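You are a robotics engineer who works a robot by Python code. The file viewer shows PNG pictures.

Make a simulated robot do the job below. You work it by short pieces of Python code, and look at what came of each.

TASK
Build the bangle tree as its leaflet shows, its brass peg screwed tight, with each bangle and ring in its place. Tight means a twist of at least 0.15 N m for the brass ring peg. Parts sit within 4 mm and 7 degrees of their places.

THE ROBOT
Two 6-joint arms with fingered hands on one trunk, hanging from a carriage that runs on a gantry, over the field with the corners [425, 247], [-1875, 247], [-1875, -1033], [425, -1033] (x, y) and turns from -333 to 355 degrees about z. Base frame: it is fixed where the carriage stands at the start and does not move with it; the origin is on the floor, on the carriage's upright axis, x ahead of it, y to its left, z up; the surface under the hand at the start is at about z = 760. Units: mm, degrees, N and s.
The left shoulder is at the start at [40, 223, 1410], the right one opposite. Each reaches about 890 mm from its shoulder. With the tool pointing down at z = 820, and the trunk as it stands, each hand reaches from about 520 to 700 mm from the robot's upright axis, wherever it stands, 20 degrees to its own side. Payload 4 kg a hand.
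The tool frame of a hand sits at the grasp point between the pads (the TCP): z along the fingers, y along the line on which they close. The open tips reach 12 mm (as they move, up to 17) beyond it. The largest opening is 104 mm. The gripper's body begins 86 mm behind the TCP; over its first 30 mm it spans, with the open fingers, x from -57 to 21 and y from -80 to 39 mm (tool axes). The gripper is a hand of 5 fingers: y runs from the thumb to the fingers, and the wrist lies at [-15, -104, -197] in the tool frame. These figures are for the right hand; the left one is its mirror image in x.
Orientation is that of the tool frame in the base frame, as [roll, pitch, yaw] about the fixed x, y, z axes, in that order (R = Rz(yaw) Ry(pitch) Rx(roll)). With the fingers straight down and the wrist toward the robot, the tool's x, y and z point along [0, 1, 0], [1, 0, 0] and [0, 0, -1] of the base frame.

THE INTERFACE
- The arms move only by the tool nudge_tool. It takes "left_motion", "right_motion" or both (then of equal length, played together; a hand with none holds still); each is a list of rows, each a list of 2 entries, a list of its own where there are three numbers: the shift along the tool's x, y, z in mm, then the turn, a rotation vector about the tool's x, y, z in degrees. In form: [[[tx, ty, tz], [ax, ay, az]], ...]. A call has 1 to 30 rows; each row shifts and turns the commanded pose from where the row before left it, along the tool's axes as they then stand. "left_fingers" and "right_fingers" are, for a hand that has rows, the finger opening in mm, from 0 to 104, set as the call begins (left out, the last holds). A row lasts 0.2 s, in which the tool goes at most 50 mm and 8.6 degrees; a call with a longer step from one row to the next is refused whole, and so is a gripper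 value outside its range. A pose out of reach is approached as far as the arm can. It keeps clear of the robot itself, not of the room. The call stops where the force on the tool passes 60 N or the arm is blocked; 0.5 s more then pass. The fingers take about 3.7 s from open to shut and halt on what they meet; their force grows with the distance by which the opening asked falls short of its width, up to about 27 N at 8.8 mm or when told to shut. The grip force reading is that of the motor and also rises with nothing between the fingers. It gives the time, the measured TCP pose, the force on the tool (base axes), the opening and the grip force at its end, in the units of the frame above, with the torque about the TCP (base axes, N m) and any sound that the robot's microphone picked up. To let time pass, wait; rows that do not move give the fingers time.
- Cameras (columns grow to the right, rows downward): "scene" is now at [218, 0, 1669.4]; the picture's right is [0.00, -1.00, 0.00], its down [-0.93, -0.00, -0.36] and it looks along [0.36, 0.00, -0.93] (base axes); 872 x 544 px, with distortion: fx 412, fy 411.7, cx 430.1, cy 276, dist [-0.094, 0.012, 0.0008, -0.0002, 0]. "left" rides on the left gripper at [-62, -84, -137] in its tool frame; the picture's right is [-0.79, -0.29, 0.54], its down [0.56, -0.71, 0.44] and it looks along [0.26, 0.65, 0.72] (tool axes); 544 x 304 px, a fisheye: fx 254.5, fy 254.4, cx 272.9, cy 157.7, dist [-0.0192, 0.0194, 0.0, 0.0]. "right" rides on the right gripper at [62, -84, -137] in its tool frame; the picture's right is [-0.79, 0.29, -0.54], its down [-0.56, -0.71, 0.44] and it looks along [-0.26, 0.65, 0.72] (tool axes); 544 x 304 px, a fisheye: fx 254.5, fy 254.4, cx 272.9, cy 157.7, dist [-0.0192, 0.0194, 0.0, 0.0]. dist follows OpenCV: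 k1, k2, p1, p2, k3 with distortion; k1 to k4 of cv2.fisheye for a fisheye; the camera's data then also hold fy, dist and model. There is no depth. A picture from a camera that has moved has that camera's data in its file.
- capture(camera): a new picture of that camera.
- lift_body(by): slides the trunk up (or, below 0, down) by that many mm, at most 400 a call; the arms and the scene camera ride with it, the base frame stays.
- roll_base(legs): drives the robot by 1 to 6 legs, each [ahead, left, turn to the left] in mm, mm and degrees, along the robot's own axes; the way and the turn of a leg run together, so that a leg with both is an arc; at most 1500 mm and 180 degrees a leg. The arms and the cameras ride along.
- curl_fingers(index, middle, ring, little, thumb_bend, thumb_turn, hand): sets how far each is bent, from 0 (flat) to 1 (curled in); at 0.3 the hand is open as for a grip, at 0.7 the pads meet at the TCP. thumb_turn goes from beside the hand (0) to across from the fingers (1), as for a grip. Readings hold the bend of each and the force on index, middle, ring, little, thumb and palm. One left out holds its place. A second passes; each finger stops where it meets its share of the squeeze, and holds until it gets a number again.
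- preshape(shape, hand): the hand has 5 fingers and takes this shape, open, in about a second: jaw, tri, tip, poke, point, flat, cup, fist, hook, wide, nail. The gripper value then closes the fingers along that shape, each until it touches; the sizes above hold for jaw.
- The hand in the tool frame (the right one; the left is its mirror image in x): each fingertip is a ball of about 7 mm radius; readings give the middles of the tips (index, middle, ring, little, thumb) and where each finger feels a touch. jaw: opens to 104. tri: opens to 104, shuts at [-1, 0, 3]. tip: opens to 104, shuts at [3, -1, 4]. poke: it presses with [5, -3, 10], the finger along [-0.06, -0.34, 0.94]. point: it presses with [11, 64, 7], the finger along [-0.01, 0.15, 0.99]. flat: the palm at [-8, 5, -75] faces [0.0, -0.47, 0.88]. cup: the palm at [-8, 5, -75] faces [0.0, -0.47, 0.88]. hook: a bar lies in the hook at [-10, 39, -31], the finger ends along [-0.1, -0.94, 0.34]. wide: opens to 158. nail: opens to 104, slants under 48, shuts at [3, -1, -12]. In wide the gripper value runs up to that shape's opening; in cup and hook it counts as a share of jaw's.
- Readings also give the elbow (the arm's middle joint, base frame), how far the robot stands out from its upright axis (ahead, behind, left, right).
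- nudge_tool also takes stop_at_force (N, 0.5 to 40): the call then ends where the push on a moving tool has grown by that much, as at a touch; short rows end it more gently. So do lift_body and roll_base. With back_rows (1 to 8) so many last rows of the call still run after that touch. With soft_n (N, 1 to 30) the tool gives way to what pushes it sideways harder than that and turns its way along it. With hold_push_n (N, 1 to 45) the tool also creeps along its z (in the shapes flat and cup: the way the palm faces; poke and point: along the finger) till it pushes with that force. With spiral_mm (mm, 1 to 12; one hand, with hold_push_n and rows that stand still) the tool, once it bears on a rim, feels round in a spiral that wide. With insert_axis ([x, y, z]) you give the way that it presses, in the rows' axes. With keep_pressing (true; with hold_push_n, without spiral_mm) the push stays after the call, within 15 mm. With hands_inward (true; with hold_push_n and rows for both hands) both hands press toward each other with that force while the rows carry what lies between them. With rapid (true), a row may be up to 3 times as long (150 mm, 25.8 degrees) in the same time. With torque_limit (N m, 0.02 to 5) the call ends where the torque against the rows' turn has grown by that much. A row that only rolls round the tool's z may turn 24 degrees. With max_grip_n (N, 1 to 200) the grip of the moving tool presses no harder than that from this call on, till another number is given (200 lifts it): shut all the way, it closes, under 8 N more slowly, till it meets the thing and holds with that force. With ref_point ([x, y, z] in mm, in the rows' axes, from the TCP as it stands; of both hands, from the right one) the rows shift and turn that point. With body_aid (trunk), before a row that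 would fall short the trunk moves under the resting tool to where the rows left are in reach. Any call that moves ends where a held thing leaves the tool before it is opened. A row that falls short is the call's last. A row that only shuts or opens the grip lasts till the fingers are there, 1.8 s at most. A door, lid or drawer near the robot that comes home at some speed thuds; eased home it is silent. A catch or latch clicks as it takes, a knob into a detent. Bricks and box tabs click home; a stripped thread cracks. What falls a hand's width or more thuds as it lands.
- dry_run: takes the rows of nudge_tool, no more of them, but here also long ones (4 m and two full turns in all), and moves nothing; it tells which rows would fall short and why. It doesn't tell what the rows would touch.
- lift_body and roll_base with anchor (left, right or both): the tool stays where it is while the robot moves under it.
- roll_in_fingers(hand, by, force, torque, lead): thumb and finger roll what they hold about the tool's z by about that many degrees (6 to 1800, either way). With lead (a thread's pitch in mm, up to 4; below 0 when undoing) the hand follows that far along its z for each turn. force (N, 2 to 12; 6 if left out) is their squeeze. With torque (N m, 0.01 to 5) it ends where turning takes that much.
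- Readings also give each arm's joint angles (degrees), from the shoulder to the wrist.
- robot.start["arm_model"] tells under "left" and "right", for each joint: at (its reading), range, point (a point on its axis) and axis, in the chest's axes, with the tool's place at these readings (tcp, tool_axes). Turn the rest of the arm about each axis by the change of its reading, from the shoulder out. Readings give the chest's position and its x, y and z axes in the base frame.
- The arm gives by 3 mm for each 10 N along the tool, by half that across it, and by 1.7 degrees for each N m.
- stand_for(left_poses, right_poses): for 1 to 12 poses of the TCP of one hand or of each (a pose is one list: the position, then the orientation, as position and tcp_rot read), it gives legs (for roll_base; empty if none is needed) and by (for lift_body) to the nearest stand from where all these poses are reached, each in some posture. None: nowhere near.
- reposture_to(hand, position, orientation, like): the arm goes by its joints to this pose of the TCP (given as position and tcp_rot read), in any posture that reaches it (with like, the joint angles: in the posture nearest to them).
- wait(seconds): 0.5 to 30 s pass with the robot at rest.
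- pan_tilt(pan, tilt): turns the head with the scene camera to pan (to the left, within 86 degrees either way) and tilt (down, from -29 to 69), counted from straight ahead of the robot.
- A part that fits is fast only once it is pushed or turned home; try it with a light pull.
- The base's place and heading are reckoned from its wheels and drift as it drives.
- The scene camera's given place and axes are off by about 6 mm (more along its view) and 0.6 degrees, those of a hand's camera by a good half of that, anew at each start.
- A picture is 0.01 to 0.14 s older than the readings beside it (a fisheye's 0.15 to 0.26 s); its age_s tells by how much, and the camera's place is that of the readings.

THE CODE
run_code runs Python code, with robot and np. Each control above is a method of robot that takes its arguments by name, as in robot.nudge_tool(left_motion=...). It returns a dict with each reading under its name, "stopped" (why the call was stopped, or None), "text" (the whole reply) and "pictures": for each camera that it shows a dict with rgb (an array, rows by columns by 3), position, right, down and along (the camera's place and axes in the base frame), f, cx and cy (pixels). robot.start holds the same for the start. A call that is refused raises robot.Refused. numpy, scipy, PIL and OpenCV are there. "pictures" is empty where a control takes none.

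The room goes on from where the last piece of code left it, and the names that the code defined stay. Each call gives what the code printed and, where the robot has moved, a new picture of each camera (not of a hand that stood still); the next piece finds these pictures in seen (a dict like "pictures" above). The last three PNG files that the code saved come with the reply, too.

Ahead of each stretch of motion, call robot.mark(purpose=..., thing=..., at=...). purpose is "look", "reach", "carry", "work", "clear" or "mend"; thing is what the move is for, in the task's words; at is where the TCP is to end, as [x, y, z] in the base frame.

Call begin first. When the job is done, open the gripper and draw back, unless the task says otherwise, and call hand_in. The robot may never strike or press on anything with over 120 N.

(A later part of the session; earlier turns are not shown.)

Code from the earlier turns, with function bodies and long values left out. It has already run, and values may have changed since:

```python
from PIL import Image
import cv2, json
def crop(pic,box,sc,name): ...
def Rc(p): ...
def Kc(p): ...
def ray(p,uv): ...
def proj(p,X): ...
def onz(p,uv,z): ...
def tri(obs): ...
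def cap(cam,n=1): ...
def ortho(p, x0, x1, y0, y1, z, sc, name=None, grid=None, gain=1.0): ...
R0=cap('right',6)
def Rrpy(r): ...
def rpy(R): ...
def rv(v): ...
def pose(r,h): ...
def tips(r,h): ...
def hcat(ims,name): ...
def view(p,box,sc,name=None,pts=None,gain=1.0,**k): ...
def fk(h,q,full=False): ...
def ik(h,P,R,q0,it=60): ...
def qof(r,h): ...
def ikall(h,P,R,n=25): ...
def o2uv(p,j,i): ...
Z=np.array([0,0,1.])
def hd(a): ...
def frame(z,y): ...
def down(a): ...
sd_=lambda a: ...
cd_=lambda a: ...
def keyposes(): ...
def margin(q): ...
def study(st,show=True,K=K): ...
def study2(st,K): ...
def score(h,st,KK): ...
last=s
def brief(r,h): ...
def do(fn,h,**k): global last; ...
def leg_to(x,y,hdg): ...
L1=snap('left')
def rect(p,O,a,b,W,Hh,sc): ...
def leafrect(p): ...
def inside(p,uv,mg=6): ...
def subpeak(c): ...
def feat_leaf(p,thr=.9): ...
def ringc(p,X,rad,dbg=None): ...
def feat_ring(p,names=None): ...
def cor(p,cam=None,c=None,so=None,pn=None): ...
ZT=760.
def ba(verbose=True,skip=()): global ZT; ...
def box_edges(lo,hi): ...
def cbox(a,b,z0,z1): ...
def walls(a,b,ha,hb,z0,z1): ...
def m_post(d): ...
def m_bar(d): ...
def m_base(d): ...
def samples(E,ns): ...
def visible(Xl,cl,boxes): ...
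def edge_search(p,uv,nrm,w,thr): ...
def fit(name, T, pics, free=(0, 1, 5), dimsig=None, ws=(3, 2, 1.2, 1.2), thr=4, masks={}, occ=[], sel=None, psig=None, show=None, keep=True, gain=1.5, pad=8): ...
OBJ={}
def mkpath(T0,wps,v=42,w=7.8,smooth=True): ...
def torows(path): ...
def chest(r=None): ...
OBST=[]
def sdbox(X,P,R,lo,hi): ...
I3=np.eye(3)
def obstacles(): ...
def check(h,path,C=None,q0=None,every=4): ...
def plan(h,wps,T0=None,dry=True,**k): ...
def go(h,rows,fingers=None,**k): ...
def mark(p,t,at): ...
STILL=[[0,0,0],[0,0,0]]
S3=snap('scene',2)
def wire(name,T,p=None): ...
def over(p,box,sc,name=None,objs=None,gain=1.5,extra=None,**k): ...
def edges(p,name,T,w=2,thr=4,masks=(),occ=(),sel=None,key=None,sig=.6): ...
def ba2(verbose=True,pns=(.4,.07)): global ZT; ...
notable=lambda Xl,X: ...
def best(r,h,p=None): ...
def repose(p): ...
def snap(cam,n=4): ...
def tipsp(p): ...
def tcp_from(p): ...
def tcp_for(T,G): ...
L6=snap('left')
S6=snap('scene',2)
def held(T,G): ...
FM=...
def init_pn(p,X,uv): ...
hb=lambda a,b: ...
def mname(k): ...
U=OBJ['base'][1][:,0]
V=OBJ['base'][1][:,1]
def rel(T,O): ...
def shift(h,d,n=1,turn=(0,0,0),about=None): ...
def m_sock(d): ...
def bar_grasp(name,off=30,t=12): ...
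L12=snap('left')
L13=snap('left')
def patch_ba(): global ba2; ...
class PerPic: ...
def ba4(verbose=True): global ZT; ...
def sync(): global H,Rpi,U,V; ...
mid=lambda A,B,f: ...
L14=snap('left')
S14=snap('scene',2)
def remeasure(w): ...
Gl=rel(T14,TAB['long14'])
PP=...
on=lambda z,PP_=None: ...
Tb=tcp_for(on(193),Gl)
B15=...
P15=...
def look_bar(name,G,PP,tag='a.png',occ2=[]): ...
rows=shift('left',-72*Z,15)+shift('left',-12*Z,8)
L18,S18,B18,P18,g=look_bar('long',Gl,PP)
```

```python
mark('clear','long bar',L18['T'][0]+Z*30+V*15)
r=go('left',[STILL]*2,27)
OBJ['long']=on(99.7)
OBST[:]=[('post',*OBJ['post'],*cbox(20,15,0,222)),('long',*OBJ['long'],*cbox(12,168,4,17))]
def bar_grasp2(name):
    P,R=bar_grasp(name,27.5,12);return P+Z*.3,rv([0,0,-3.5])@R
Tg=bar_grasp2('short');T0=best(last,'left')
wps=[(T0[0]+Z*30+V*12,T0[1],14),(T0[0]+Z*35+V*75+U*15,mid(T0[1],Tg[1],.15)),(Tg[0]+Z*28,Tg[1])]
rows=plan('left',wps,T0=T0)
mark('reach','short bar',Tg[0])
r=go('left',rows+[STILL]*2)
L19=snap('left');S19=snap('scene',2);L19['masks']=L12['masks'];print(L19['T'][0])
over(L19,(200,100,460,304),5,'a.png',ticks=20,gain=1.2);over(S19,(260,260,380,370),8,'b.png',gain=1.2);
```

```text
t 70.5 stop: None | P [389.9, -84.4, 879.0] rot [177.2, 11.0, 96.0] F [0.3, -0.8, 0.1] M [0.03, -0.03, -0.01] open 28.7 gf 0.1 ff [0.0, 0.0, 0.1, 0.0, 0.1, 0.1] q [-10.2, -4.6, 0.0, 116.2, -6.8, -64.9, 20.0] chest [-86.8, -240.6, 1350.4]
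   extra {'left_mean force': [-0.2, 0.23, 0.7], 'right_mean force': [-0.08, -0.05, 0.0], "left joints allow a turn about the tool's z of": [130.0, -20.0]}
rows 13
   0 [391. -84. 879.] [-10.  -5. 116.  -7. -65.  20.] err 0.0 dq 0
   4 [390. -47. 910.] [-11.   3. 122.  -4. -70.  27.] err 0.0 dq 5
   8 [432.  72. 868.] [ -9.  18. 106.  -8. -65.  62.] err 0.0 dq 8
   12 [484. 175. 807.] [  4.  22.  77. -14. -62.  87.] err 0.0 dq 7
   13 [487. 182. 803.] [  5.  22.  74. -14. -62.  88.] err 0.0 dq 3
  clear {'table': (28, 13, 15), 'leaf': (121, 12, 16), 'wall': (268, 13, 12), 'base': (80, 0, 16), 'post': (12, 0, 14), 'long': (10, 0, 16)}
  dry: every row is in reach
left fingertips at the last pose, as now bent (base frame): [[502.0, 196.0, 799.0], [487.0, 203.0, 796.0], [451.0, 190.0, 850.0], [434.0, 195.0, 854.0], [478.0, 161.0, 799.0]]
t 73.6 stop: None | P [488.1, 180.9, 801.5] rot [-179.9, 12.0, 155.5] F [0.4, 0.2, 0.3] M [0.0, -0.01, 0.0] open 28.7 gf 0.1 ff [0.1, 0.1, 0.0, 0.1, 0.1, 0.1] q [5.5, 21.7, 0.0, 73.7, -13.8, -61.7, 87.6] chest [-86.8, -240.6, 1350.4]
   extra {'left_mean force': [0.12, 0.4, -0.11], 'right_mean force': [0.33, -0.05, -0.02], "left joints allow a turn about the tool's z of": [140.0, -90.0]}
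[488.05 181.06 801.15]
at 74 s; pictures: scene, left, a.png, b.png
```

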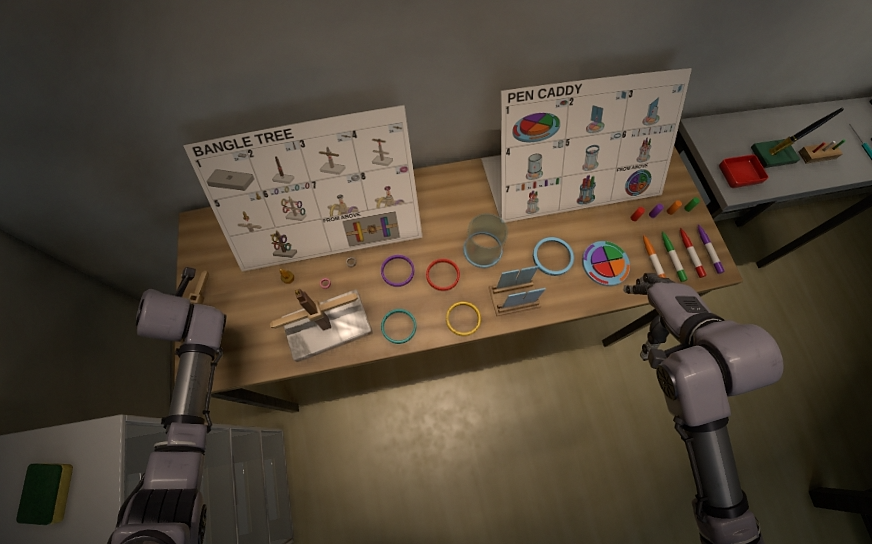

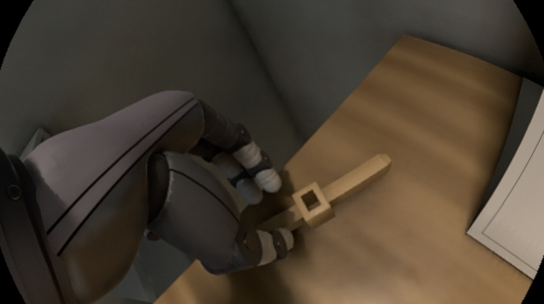

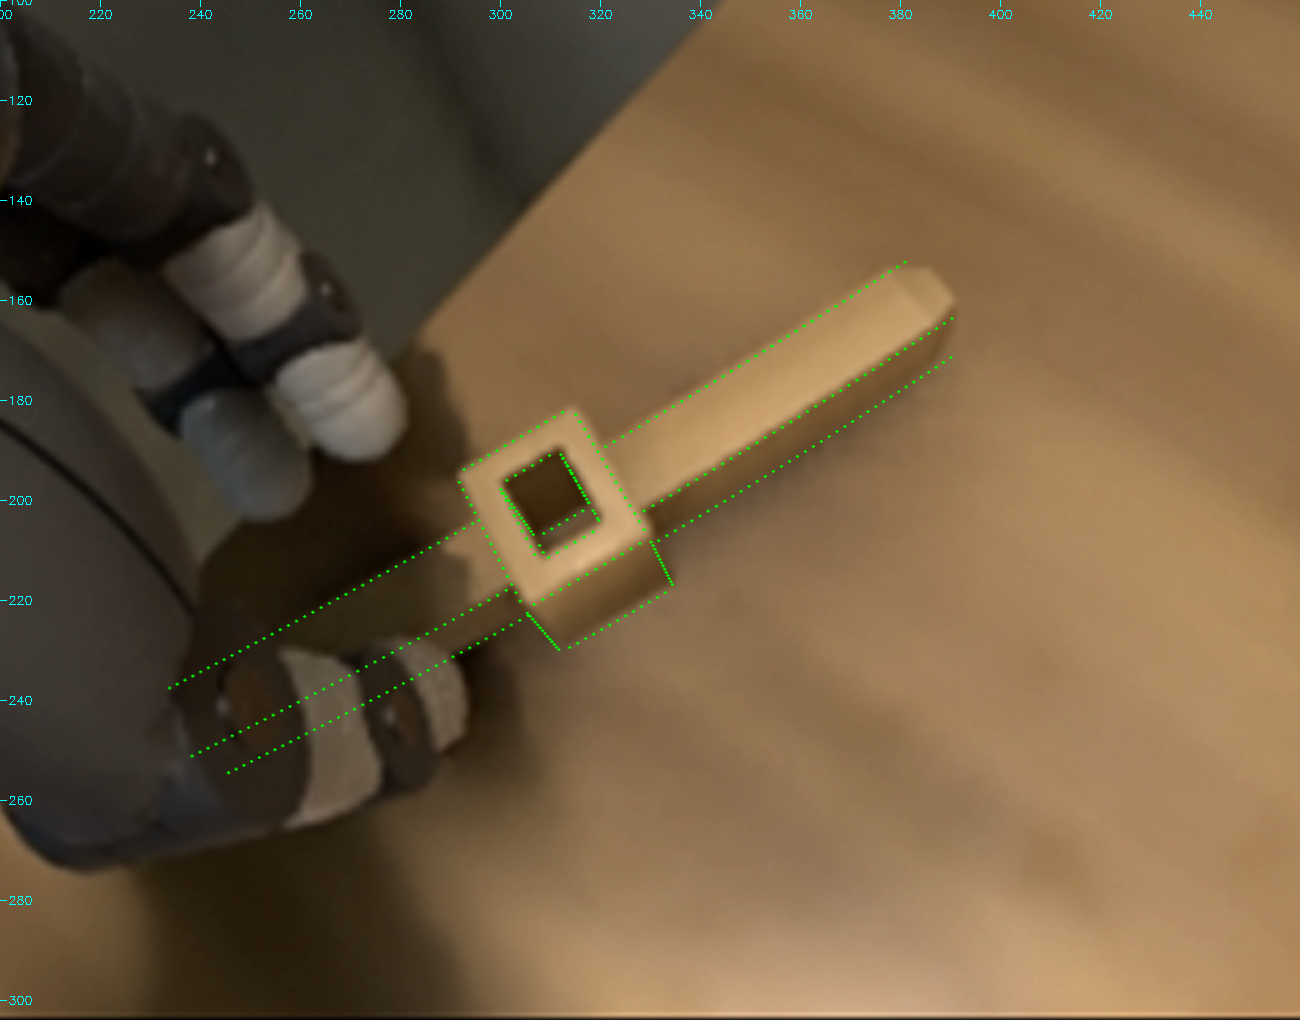

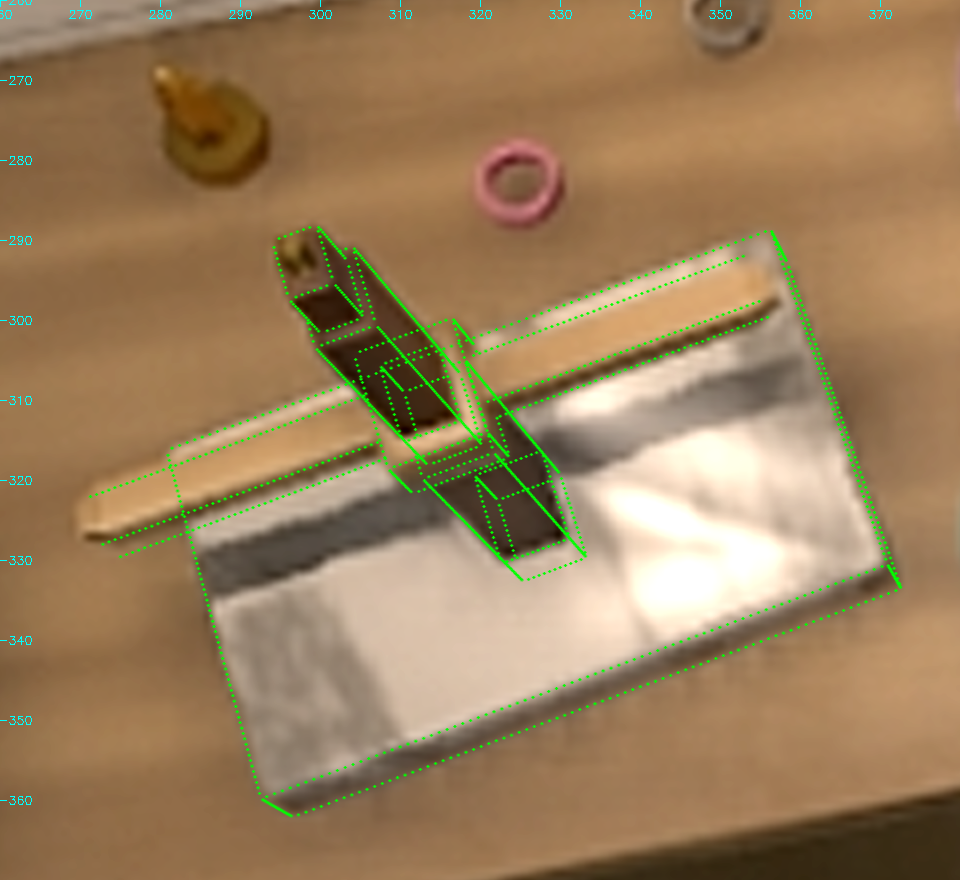

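```python
OBJ['short']=fit('short',OBJ['short'],[L19],masks={0:L19['masks']},sel=lambda X,k:X[:,2]>2)
Tg=bar_grasp2('short')
mark('reach','short bar',Tg[0])
r=go('left',torows(mkpath(L19['T'],[Tg],v=5)),stop_at_force=4);print(Tg[0],best(r,'left')[0])
r=go('left',[STILL]*2,0);print(r['left_fingertips'])
L20=snap('left');L20['masks']=FM
B20=fit('short',OBJ['short'],[L20],free=range(6),psig=[3,3,1,3,3,4],masks={0:FM},sel=lambda X,k:X[:,2]>2,ws=(6,4,3,2,1.3))
over(L20,(200,80,460,264),5,'a.png',dict(short=B20),ticks=20,gain=1.2);
```

```text
short P [513.61 172.59 760.49] rpy [-0.   -0.   69.47] dims [ 24.66  19.82  21.24  14.23  10.16  12.32  11.98 134.  ] n [193] med 0.13 sd [0.04 0.04 0.07]
t 75.4 stop: None | P [488.3, 181.2, 776.3] rot [-179.8, 12.0, 155.9] F [0.5, 0.4, -0.2] M [0.0, -0.02, 0.0] open 28.7 gf 0.0 ff [0.0, 0.0, 0.1, 0.0, 0.0, 0.1] q [6.7, 20.3, 0.0, 67.6, -16.3, -57.2, 89.5] chest [-86.8, -240.7, 1350.4]
   extra {"left joints allow a turn about the tool's z of": [130.0, -70.0]}
[487.86 182.23 774.71] [488.17 181.81 776.22]
t 77.5 stop: None | P [488.3, 181.3, 776.6] rot [-179.8, 12.0, 155.9] F [0.5, -0.5, 0.2] M [0.02, -0.04, -0.01] open 7.4 gf 27.4 ff [11.6, 12.8, 0.0, 0.0, 24.6, 0.0] q [6.7, 20.3, 0.0, 67.7, -16.3, -57.2, 89.6] chest [-86.8, -240.6, 1350.4]
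   extra {'left_mean force': [-0.05, -0.16, 0.15], 'left_touch': [[-6.9, 7.1, 1.8], [8.3, 4.1, 2.7], None, None, [-0.3, -5.5, 1.8]], 'right_mean force': [0.07, -0.16, 0.04], "left joints allow a turn about the tool's z of": [130.0, -70.0]}
[[-6.1, 10.8, 2.8], [10.0, 8.8, 3.9], [27.8, -7.5, -63.3], [41.5, -9.1, -67.8], [-0.4, -10.7, 1.5]]
short P [513.83 173.15 761.12] rpy [-0.94  3.88 72.03] dims [ 24.66  19.82  21.24  14.23  10.16  12.32  11.98 134.  ] n [204] med 0.16 sd [0.21 0.28 0.47 0.3  0.45 0.29]
at 78 s; pictures: scene, left, a.png
```

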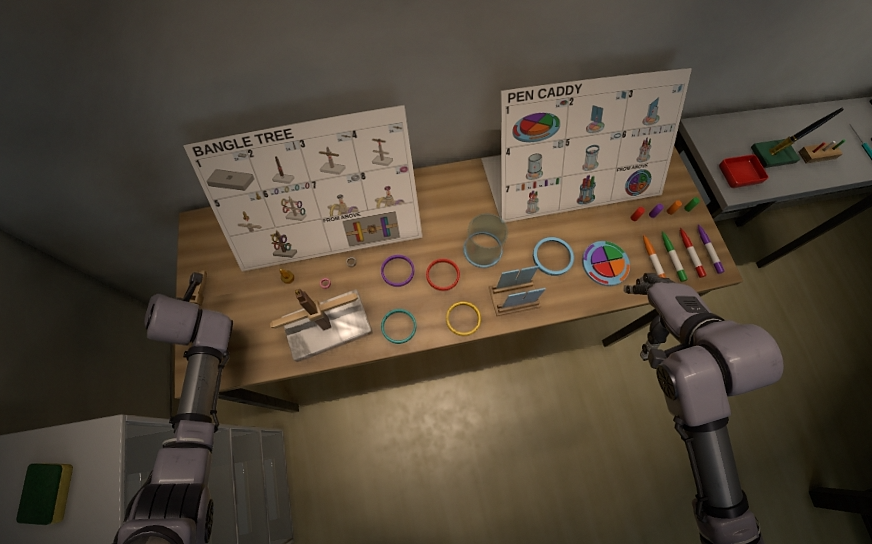

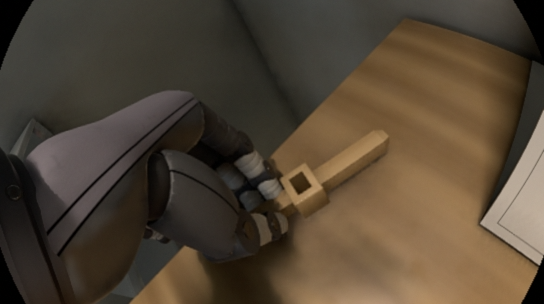

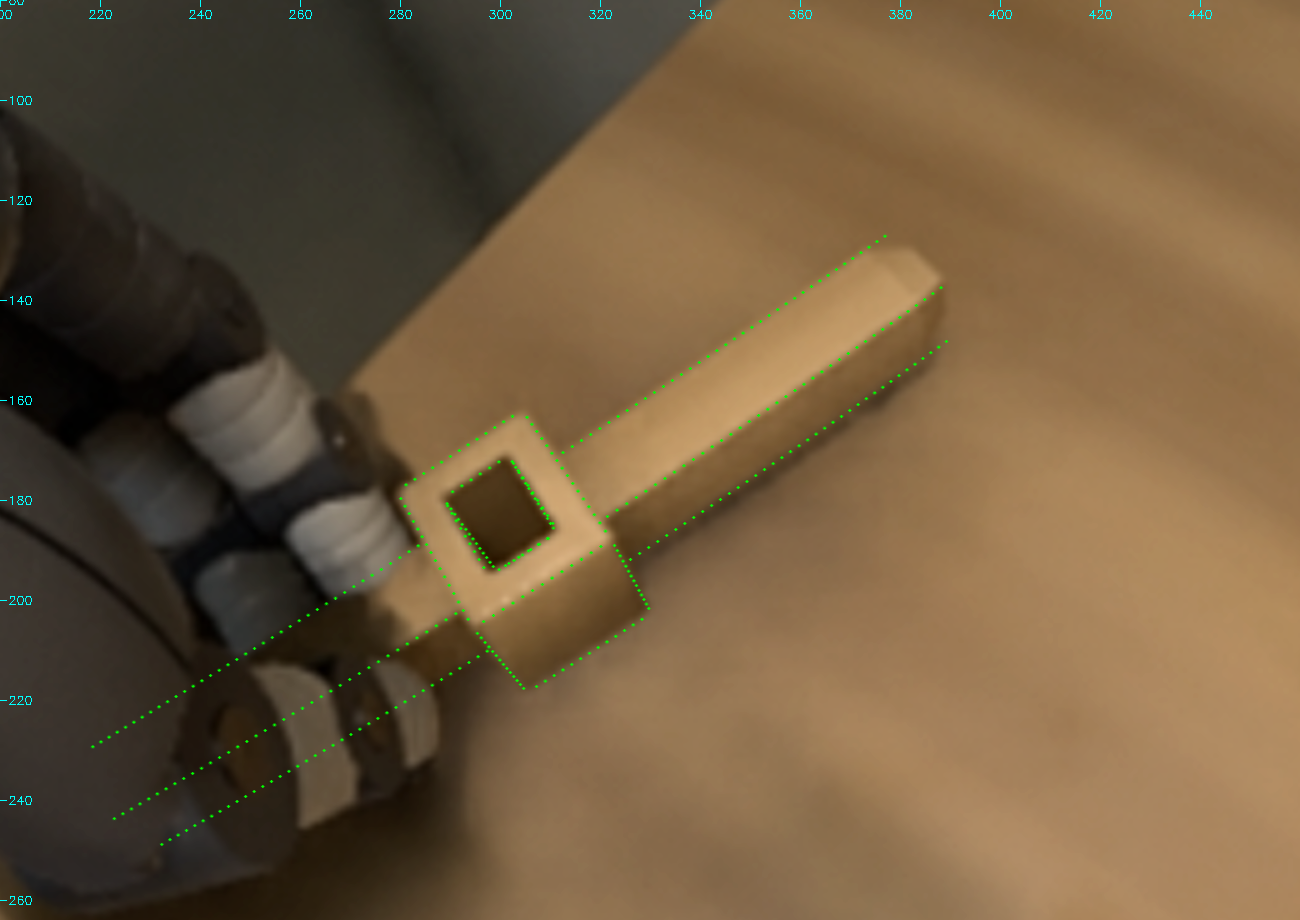

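```python
T20=L20['T'];Gs=rel(T20,B20)
Tt=tcp_for(on(225),Gs)
wps=[(T20[0]+Z*10,T20[1],10),(T20[0]+[-5,-5,45],T20[1],25),(Tt[0]+V*95+Z*12,mid(T20[1],Tt[1],.95)),(Tt[0]+V*20+Z*8,Tt[1],30),(Tt[0],Tt[1],12)]
path=mkpath(T20,wps);rows=plan('left',wps,T0=T20)
cl=min(sdbox(wire('short',held(T,Gs)),*OBST[0][1:]).min() for T in path[:-4]);print(cl);assert cl>8
mark('carry','short bar',Tt[0])
r=go('left',rows+[STILL]*2)
L21,S21,B21,P21,g=look_bar('short',Gs,PP,occ2=[('long',OBJ['long'])]);print(Tt[0])
```

```text
rows 17
   0 [488. 182. 776.] [  7.  20.  68. -16. -57.  90.] err 0.0 dq 0
   4 [475. 165. 833.] [  1.  23.  85. -12. -67.  84.] err 0.0 dq 8
   8 [422.  81. 932.] [-12.  27. 118.  -0. -74.  62.] err 0.0 dq 7
   12 [ 379.   -9. 1014.] [-11.  23. 139.  10. -86.  38.] err 0.0 dq 9
   16 [ 390.  -84. 1007.] [ -1.  -6. 133.  -7. -91.  14.] err 0.0 dq 3
   17 [ 390.  -87. 1006.] [ -1.  -7. 133.  -7. -90.  14.] err 0.0 dq 1
  clear {'table': (2, 0, 15), 'leaf': (116, 0, 16), 'wall': (268, 1, 12), 'base': (146, 6, 16), 'post': (16, 17, 14), 'long': (95, 9, 16)}
  dry: every row is in reach
left fingertips at the last pose, as now bent (base frame): [[402.0, -94.0, 1003.0], [399.0, -78.0, 999.0], [378.0, -51.0, 1060.0], [374.0, -36.0, 1063.0], [381.0, -89.0, 1001.0]]
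16.849114338476163
t 81.4 stop: None | P [391.9, -89.2, 1005.2] rot [176.7, 10.1, 93.5] F [0.2, 0.5, -0.5] M [0.04, 0.03, 0.04] open 7.4 gf 26.9 ff [12.0, 12.8, 0.0, 0.0, 24.9, 0.0] q [-0.3, -7.6, 0.0, 132.4, -8.2, -90.3, 13.1] chest [-86.8, -240.7, 1350.4]
   extra {'left_mean force': [-0.2, 0.04, -0.39], 'left_touch': [[-6.5, 7.5, 2.8], [8.8, 5.0, 2.5], None, None, [-0.7, -6.6, 2.2]], 'right_mean force': [0.02, -0.04, 0.01], "left joints allow a turn about the tool's z of": [120.0, 0.0]}
short P [ 397.14 -114.66  988.49] rpy [ 1.21 -0.31 10.27] dims [ 24.66  19.82  21.24  14.23  10.16  12.32  11.98 134.  ] n [226, 213] med 0.18 sd [0.17 0.11 0.25 0.32 0.21 0.21]
post P [ 395.28 -113.84  765.64] rpy [0.01 0.05 9.22] dims [ 24.82  17.73  19.11  13.58  13.82   9.66  99.58 189.88 212.04] n [173, 172] med 0.14 sd [0.25 0.13 0.05 0.09 0.26]
REL [  1.52  -1.06 222.85] [ 1.2  -0.36  1.05] tcp [ 391.11  -88.16 1004.94]
[ 390.34  -87.11 1006.3 ]
at 81 s; pictures: scene, left, a.png
```

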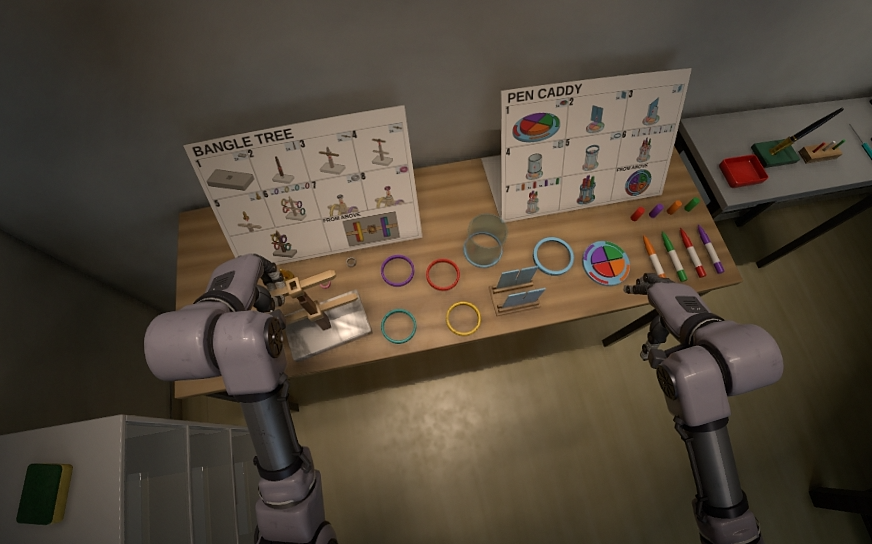

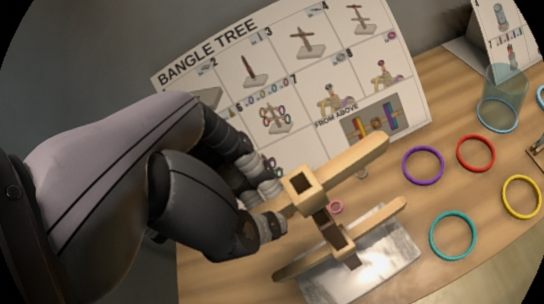

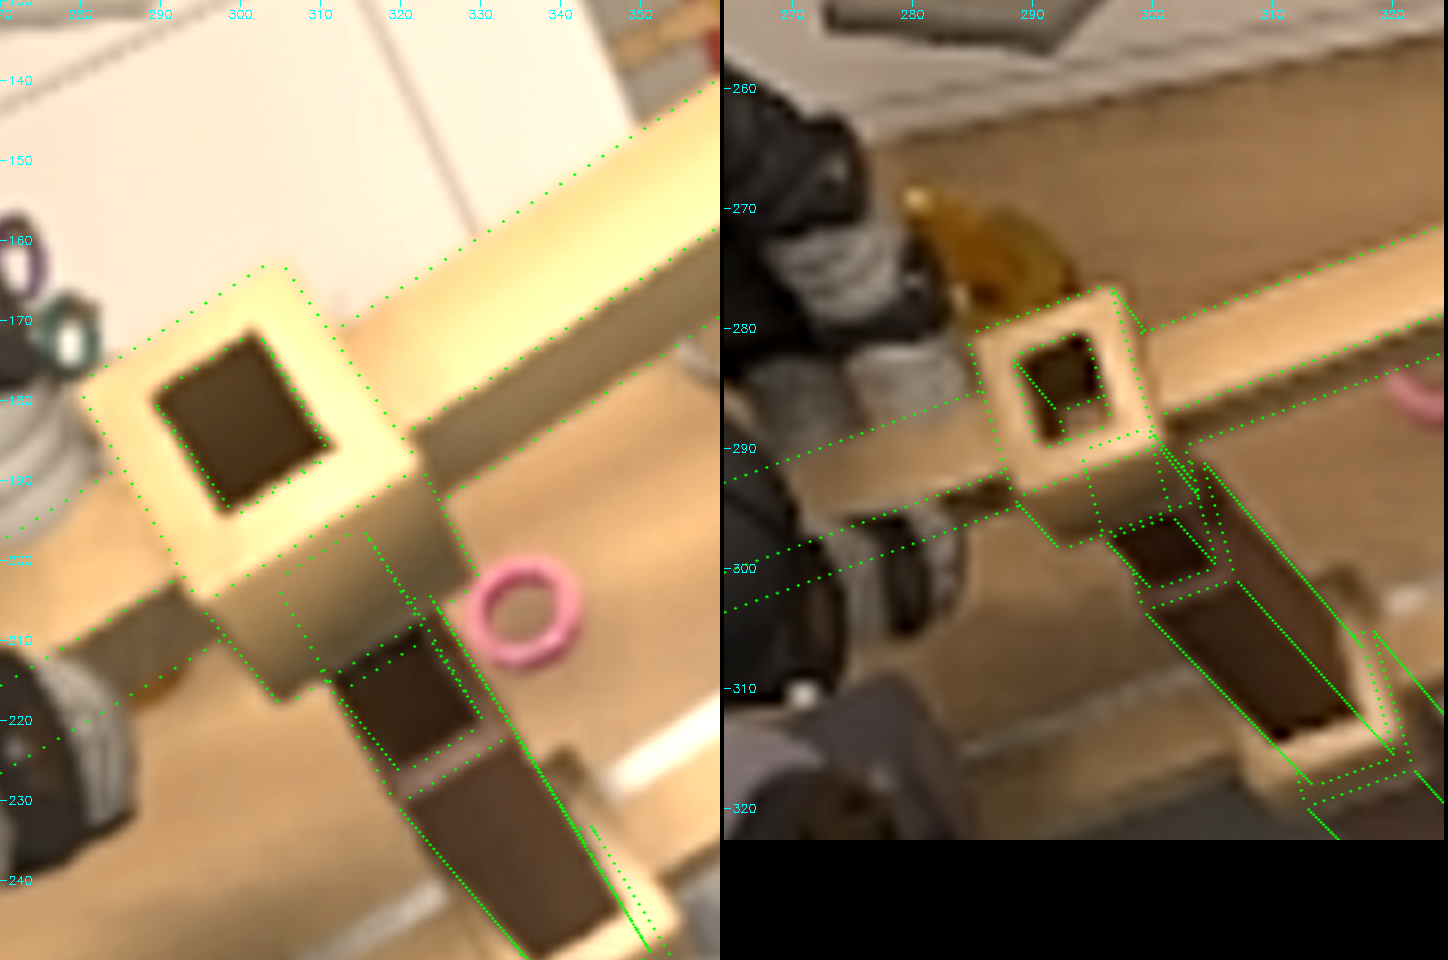

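```python
mark('carry','short bar',Tt[0]-Z*35)
r=go('left',shift('left',-1.1*U+.8*V-1*Z,1,turn=-.8*U-.3*Z,about=B21[0])+shift('left',-7.5*Z,3)+[STILL]*2,stop_at_force=2.5)
L22,S22,B22,P22,g=look_bar('short',Gs,PP,occ2=[('long',OBJ['long'])])
print(rel(P22,held(L22['T'],Gs))[0])
```

```text
t 82.8 stop: None | P [389.6, -88.3, 995.8] rot [176.4, 11.1, 92.8] F [0.1, -0.5, -0.3] M [-0.01, 0.0, 0.0] open 7.4 gf 27.4 ff [12.1, 12.8, 0.0, 0.0, 24.9, 0.0] q [-2.3, -5.8, 0.0, 132.1, -5.6, -87.8, 14.6] chest [-86.8, -240.6, 1350.4]
   extra {'left_mean force': [0.0, -0.16, -0.17], 'left_touch': [[-6.9, 7.5, 2.3], [8.7, 5.1, 2.9], None, None, [-0.3, -6.2, 1.7]], 'right_mean force': [0.3, -0.11, -0.03], "left joints allow a turn about the tool's z of": [120.0, -10.0]}
short P [ 396.01 -113.25  978.04] rpy [ 1.67 -0.3  10.75] dims [ 24.66  19.82  21.24  14.23  10.16  12.32  11.98 134.  ] n [225, 215] med 0.15 sd [0.16 0.1  0.22 0.29 0.21 0.19]
post P [ 396.59 -112.99  765.64] rpy [ 0.08 -0.25 10.06] dims [ 24.82  17.73  19.11  13.58  13.82   9.66  99.58 189.88 212.04] n [123, 151] med 0.12 sd [0.37 0.16 0.05 0.12 0.34]
REL [  0.3    0.14 212.4 ] [ 1.59 -0.05  0.69] tcp [389.33 -87.14 995.19]
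[ -1.01  -0.51 214.19]
at 83 s; pictures: scene, left, a.png
```

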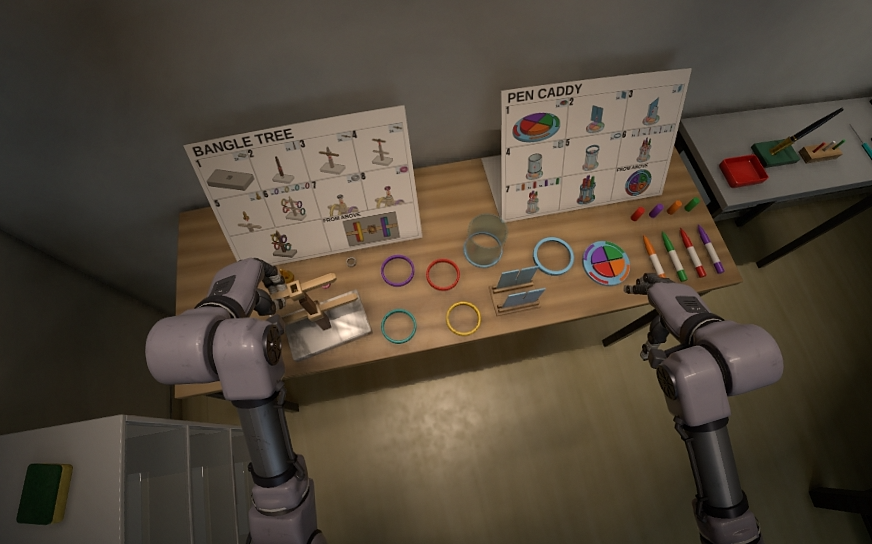

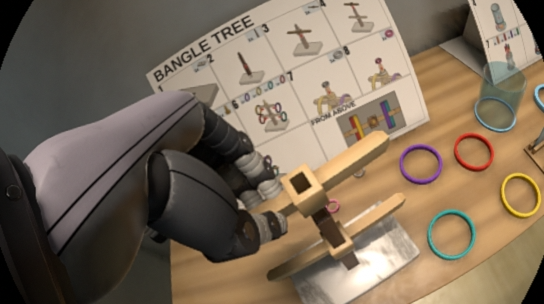

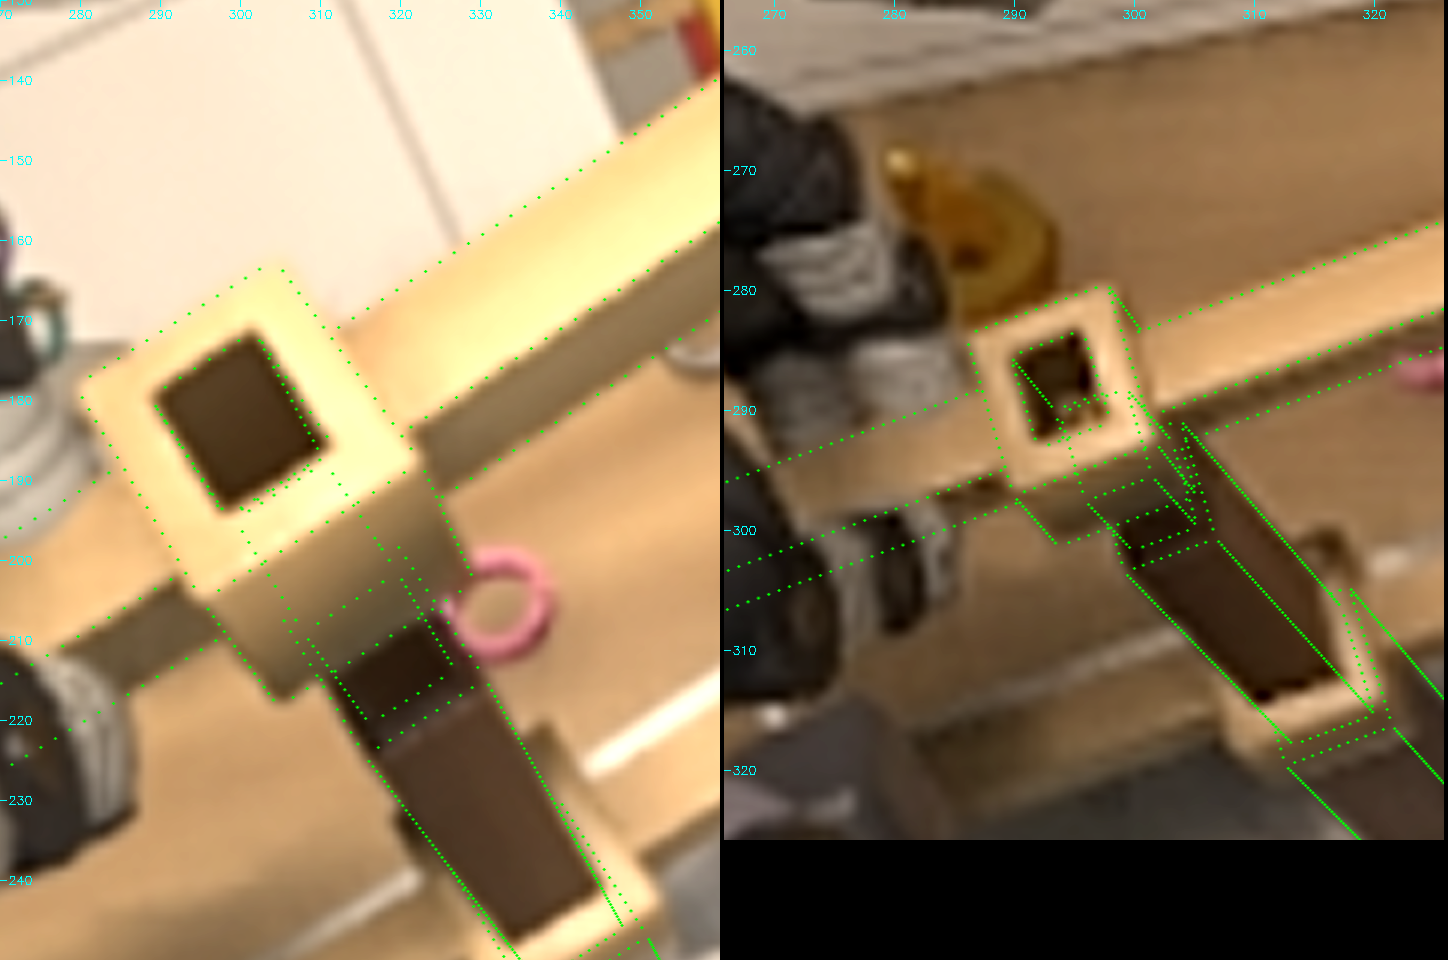

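```python
r=go('left',shift('left',-7*Z+.1*V,6)+shift('left',-12*Z,5)+shift('left',-9*Z,7),stop_at_force=3)
L23,S23,B23,P23,g=look_bar('short',Gs,PP,occ2=[('long',OBJ['long'])])
print(rel(P23,held(L23['T'],Gs))[0])
```

```text
t 87.0 stop: stopped in row 18 (left hand): the force on the tool changed by as much as was asked; the commanded pose now lies on the row's line, as far along as the tool got | P [390.7, -86.8, 969.8] rot [176.4, 11.1, 92.8] F [-0.7, -0.4, 1.1] M [-0.04, -0.02, 0.0] open 7.4 gf 27.0 ff [12.6, 12.1, 0.0, 0.0, 24.9, 0.0] q [-5.0, -4.9, 0.0, 129.5, -4.9, -82.5, 15.5] chest [-86.7, -240.6, 1350.3]
   extra {'left_touch': [[-6.9, 7.1, 2.6], [8.5, 5.0, 3.9], None, None, [-0.4, -6.5, 2.3]], "left joints allow a turn about the tool's z of": [120.0, -10.0], 'stopped in row 18 (left hand)': "the force on the tool changed by as much as was asked; the commanded pose now lies on the row's line, as far along as the tool got"}
short P [ 395.74 -113.2   955.4 ] rpy [-0.13  0.   11.21] dims [ 24.66  19.82  21.24  14.23  10.16  12.32  11.98 134.  ] n [199, 190] med 0.17 sd [0.17 0.11 0.24 0.34 0.22 0.23]
post P [ 395.32 -113.79  765.64] rpy [-0.16 -0.04 12.02] dims [ 24.82  17.73  19.11  13.58  13.82   9.66  99.58 189.88 212.04] n [107, 124] med 0.15 sd [0.25 0.17 0.05 0.08 0.46]
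REL [  0.68  -0.05 189.76] [ 0.03  0.05 -0.81] tcp [390.03 -86.49 970.2 ]
[  0.41  -0.28 189.21]
at 87 s; pictures: scene, left, a.png
```

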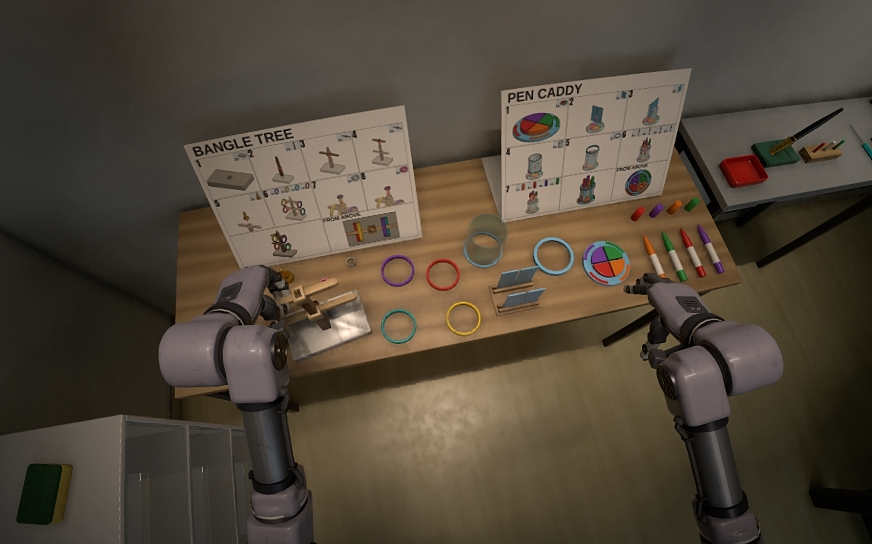

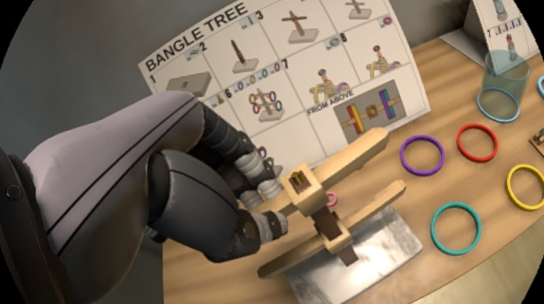

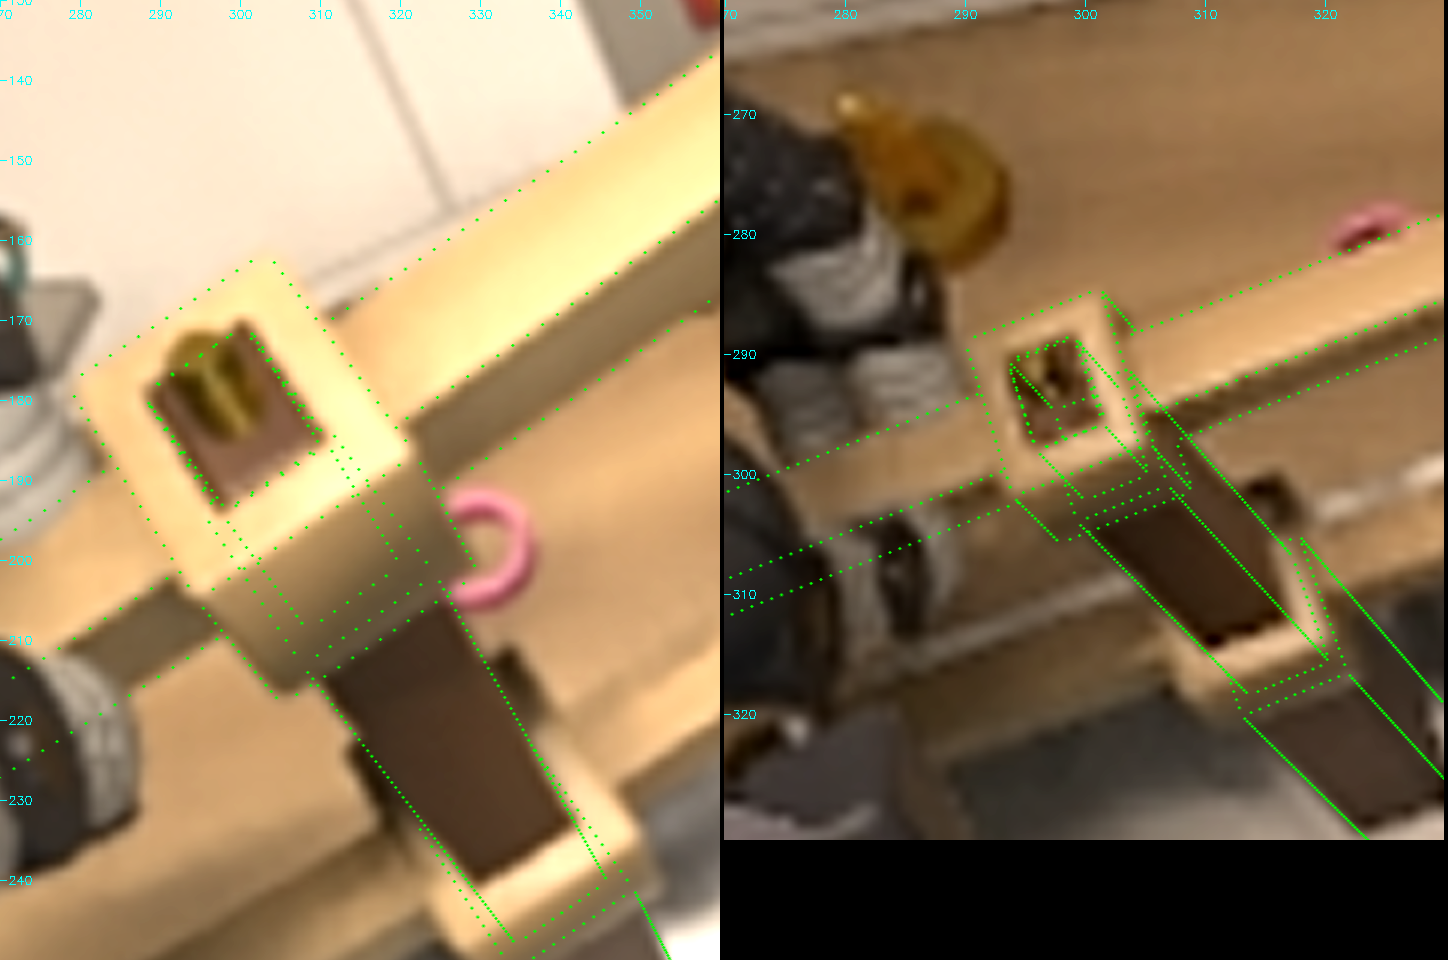

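```python
def circ(P,R,r,z,n=60):
    th=np.linspace(0,2*np.pi,n,endpoint=False);return P+np.c_[r*np.cos(th),r*np.sin(th),np.full(n,z)]@R.T
def rev(P,R,prof): return np.vstack([circ(P,R,r,z,max(8,int(r*5))) for r,z in prof])
print(tri([(cor(L12),(519,176)),(cor(L13),(535,138.5)),(cor(S19),(280.2,269)),(cor(R0),(76,69.5))]))
PEG=[(13,0),(13,12),(6,12),(6,38),(2,47)]
pg=np.array([524,-36,ZT])
def show_rev(ps,P,R,prof,name,w=22,zc=20,gain=1.3,sz=380):
    ims=[]
    for p in ps:
        pc=cor(p);u=proj(pc,P+R[:,2]*zc)[0];k=pc['f']/np.linalg.norm(pc['position']-P)*w*1.6
        ims.append(over(p,(u[0]-k,u[1]-k,u[0]+k,u[1]+k),sz/2/k,None,{},gain=gain,extra=rev(P,R,prof),ticks=20)[:sz-2,:sz-2])
    n=max(1,1560//sz)
    while len(ims)%n and len(ims)>n: ims.append(ims[0]*0)
    Image.fromarray(np.vstack([np.hstack(ims[i:i+n]) for i in range(0,len(ims),n)])).save(name)
show_rev([L12,L13,L6,L1,R0,S19],pg,I3,PEG,'a.png',sz=500)
view(L18,(195,25,275,105),10,'b.png',gain=1.5);
```

```text
(array([526.9 , -35.85, 811.94]), [0.4029589098588403, 0.6640575450286398, 0.7587990531840216, 1.0826492322183376])
at 87 s; pictures: a.png, b.png
```

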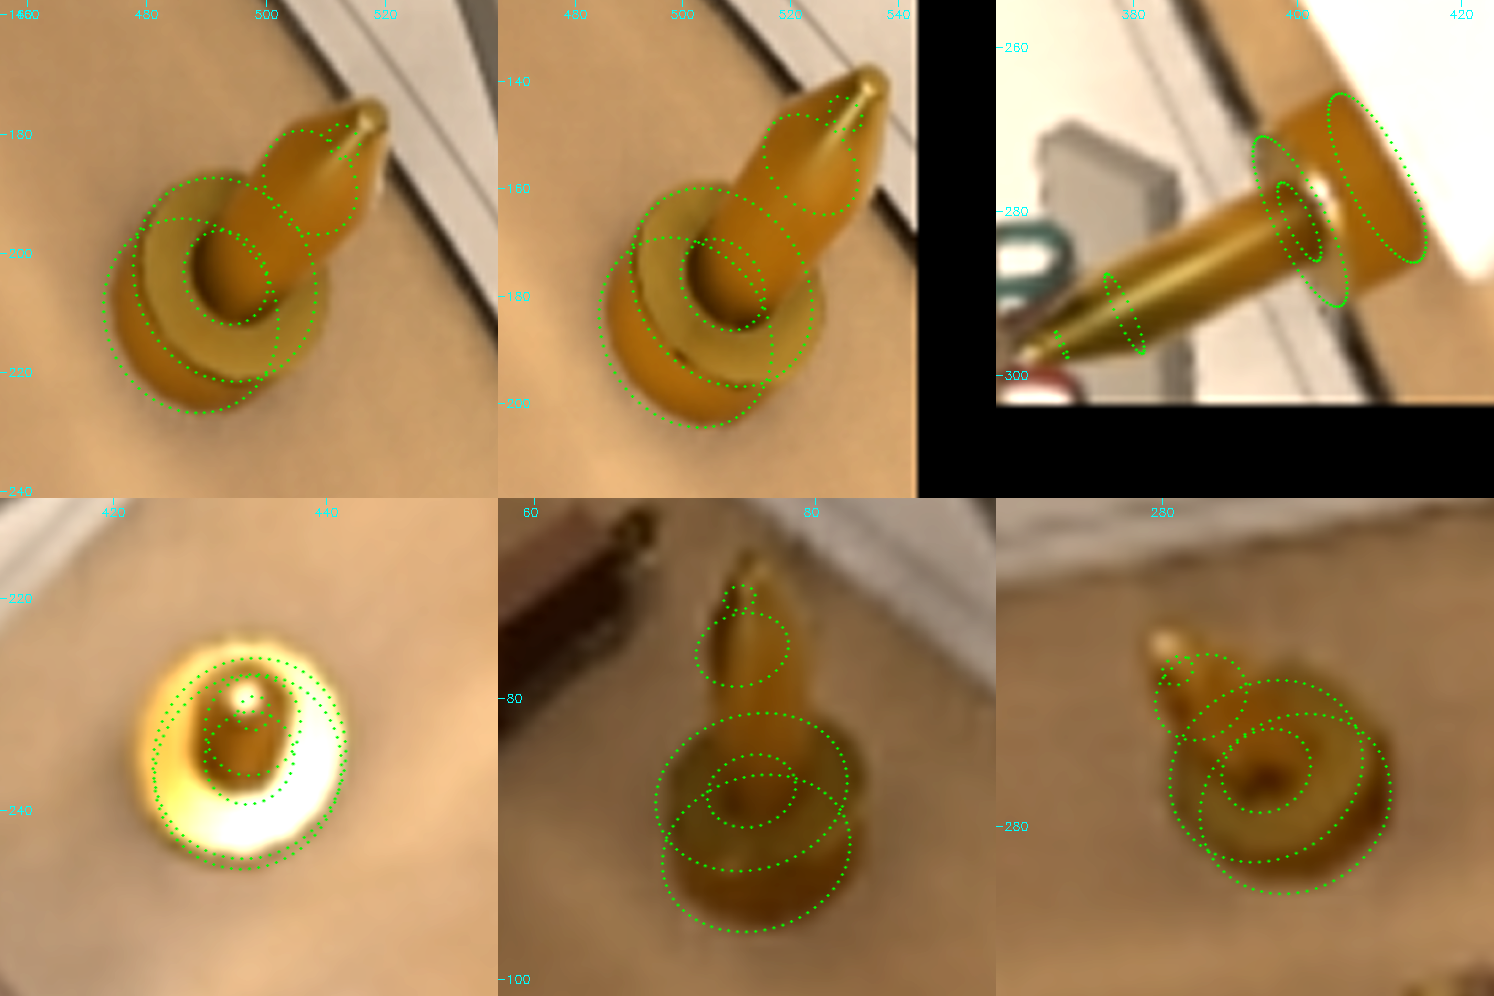

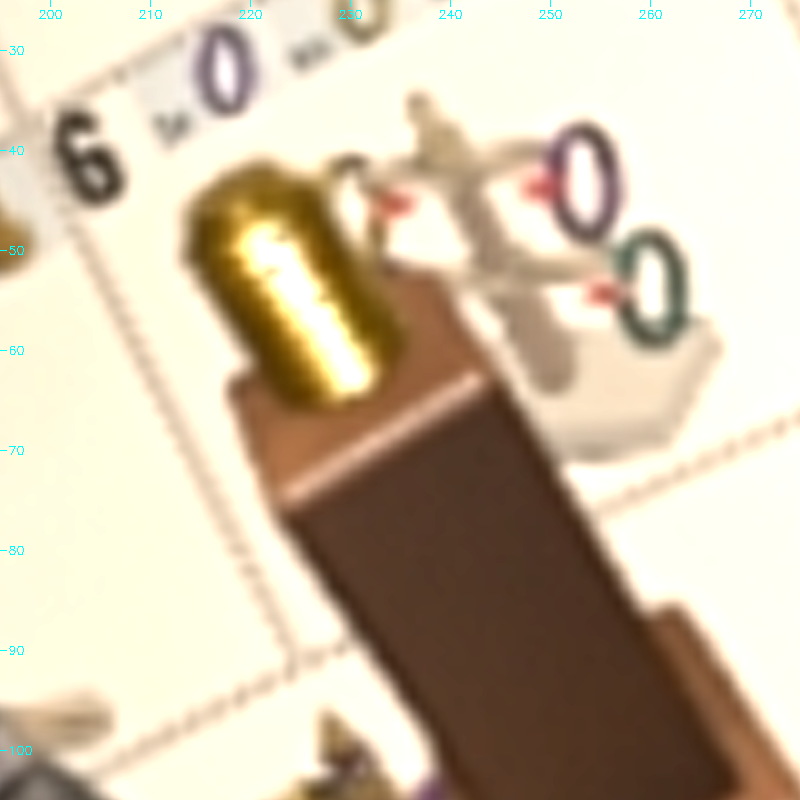

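```python
def toolview(p,T,x,name=None,sc=5,gain=1.6):
    P,R=T;O=P+R@np.array([x,-100,-150.]);im=np.clip(rect(cor(p),O,R[:,1],R[:,2],180,180,sc)*gain,0,255).astype(np.uint8)
    for y in range(-100,80,20):
        cv2.putText(im,str(y),((y+100)*sc-10,12),0,.4,(0,255,255))
        for z in range(-140,30,20): cv2.circle(im,((y+100)*sc,(30-z)*sc),1,(0,255,255),-1);cv2.putText(im,str(z),(0,(30-z)*sc+4),0,.4,(0,255,255))
    print(R.T@(cor(p)['position']-P))
    return im
hcat([toolview(S6,L6['T'],45,sc=4),toolview(S14,L14['T'],-8,sc=4)],'a.png')
view(S3,(130,215,300,350),8,'b.png',gain=1.7);
```

```text
[ 615.12  168.6  -504.78]
[-286.13 -240.03 -581.11]
at 87 s; pictures: a.png, b.png
```

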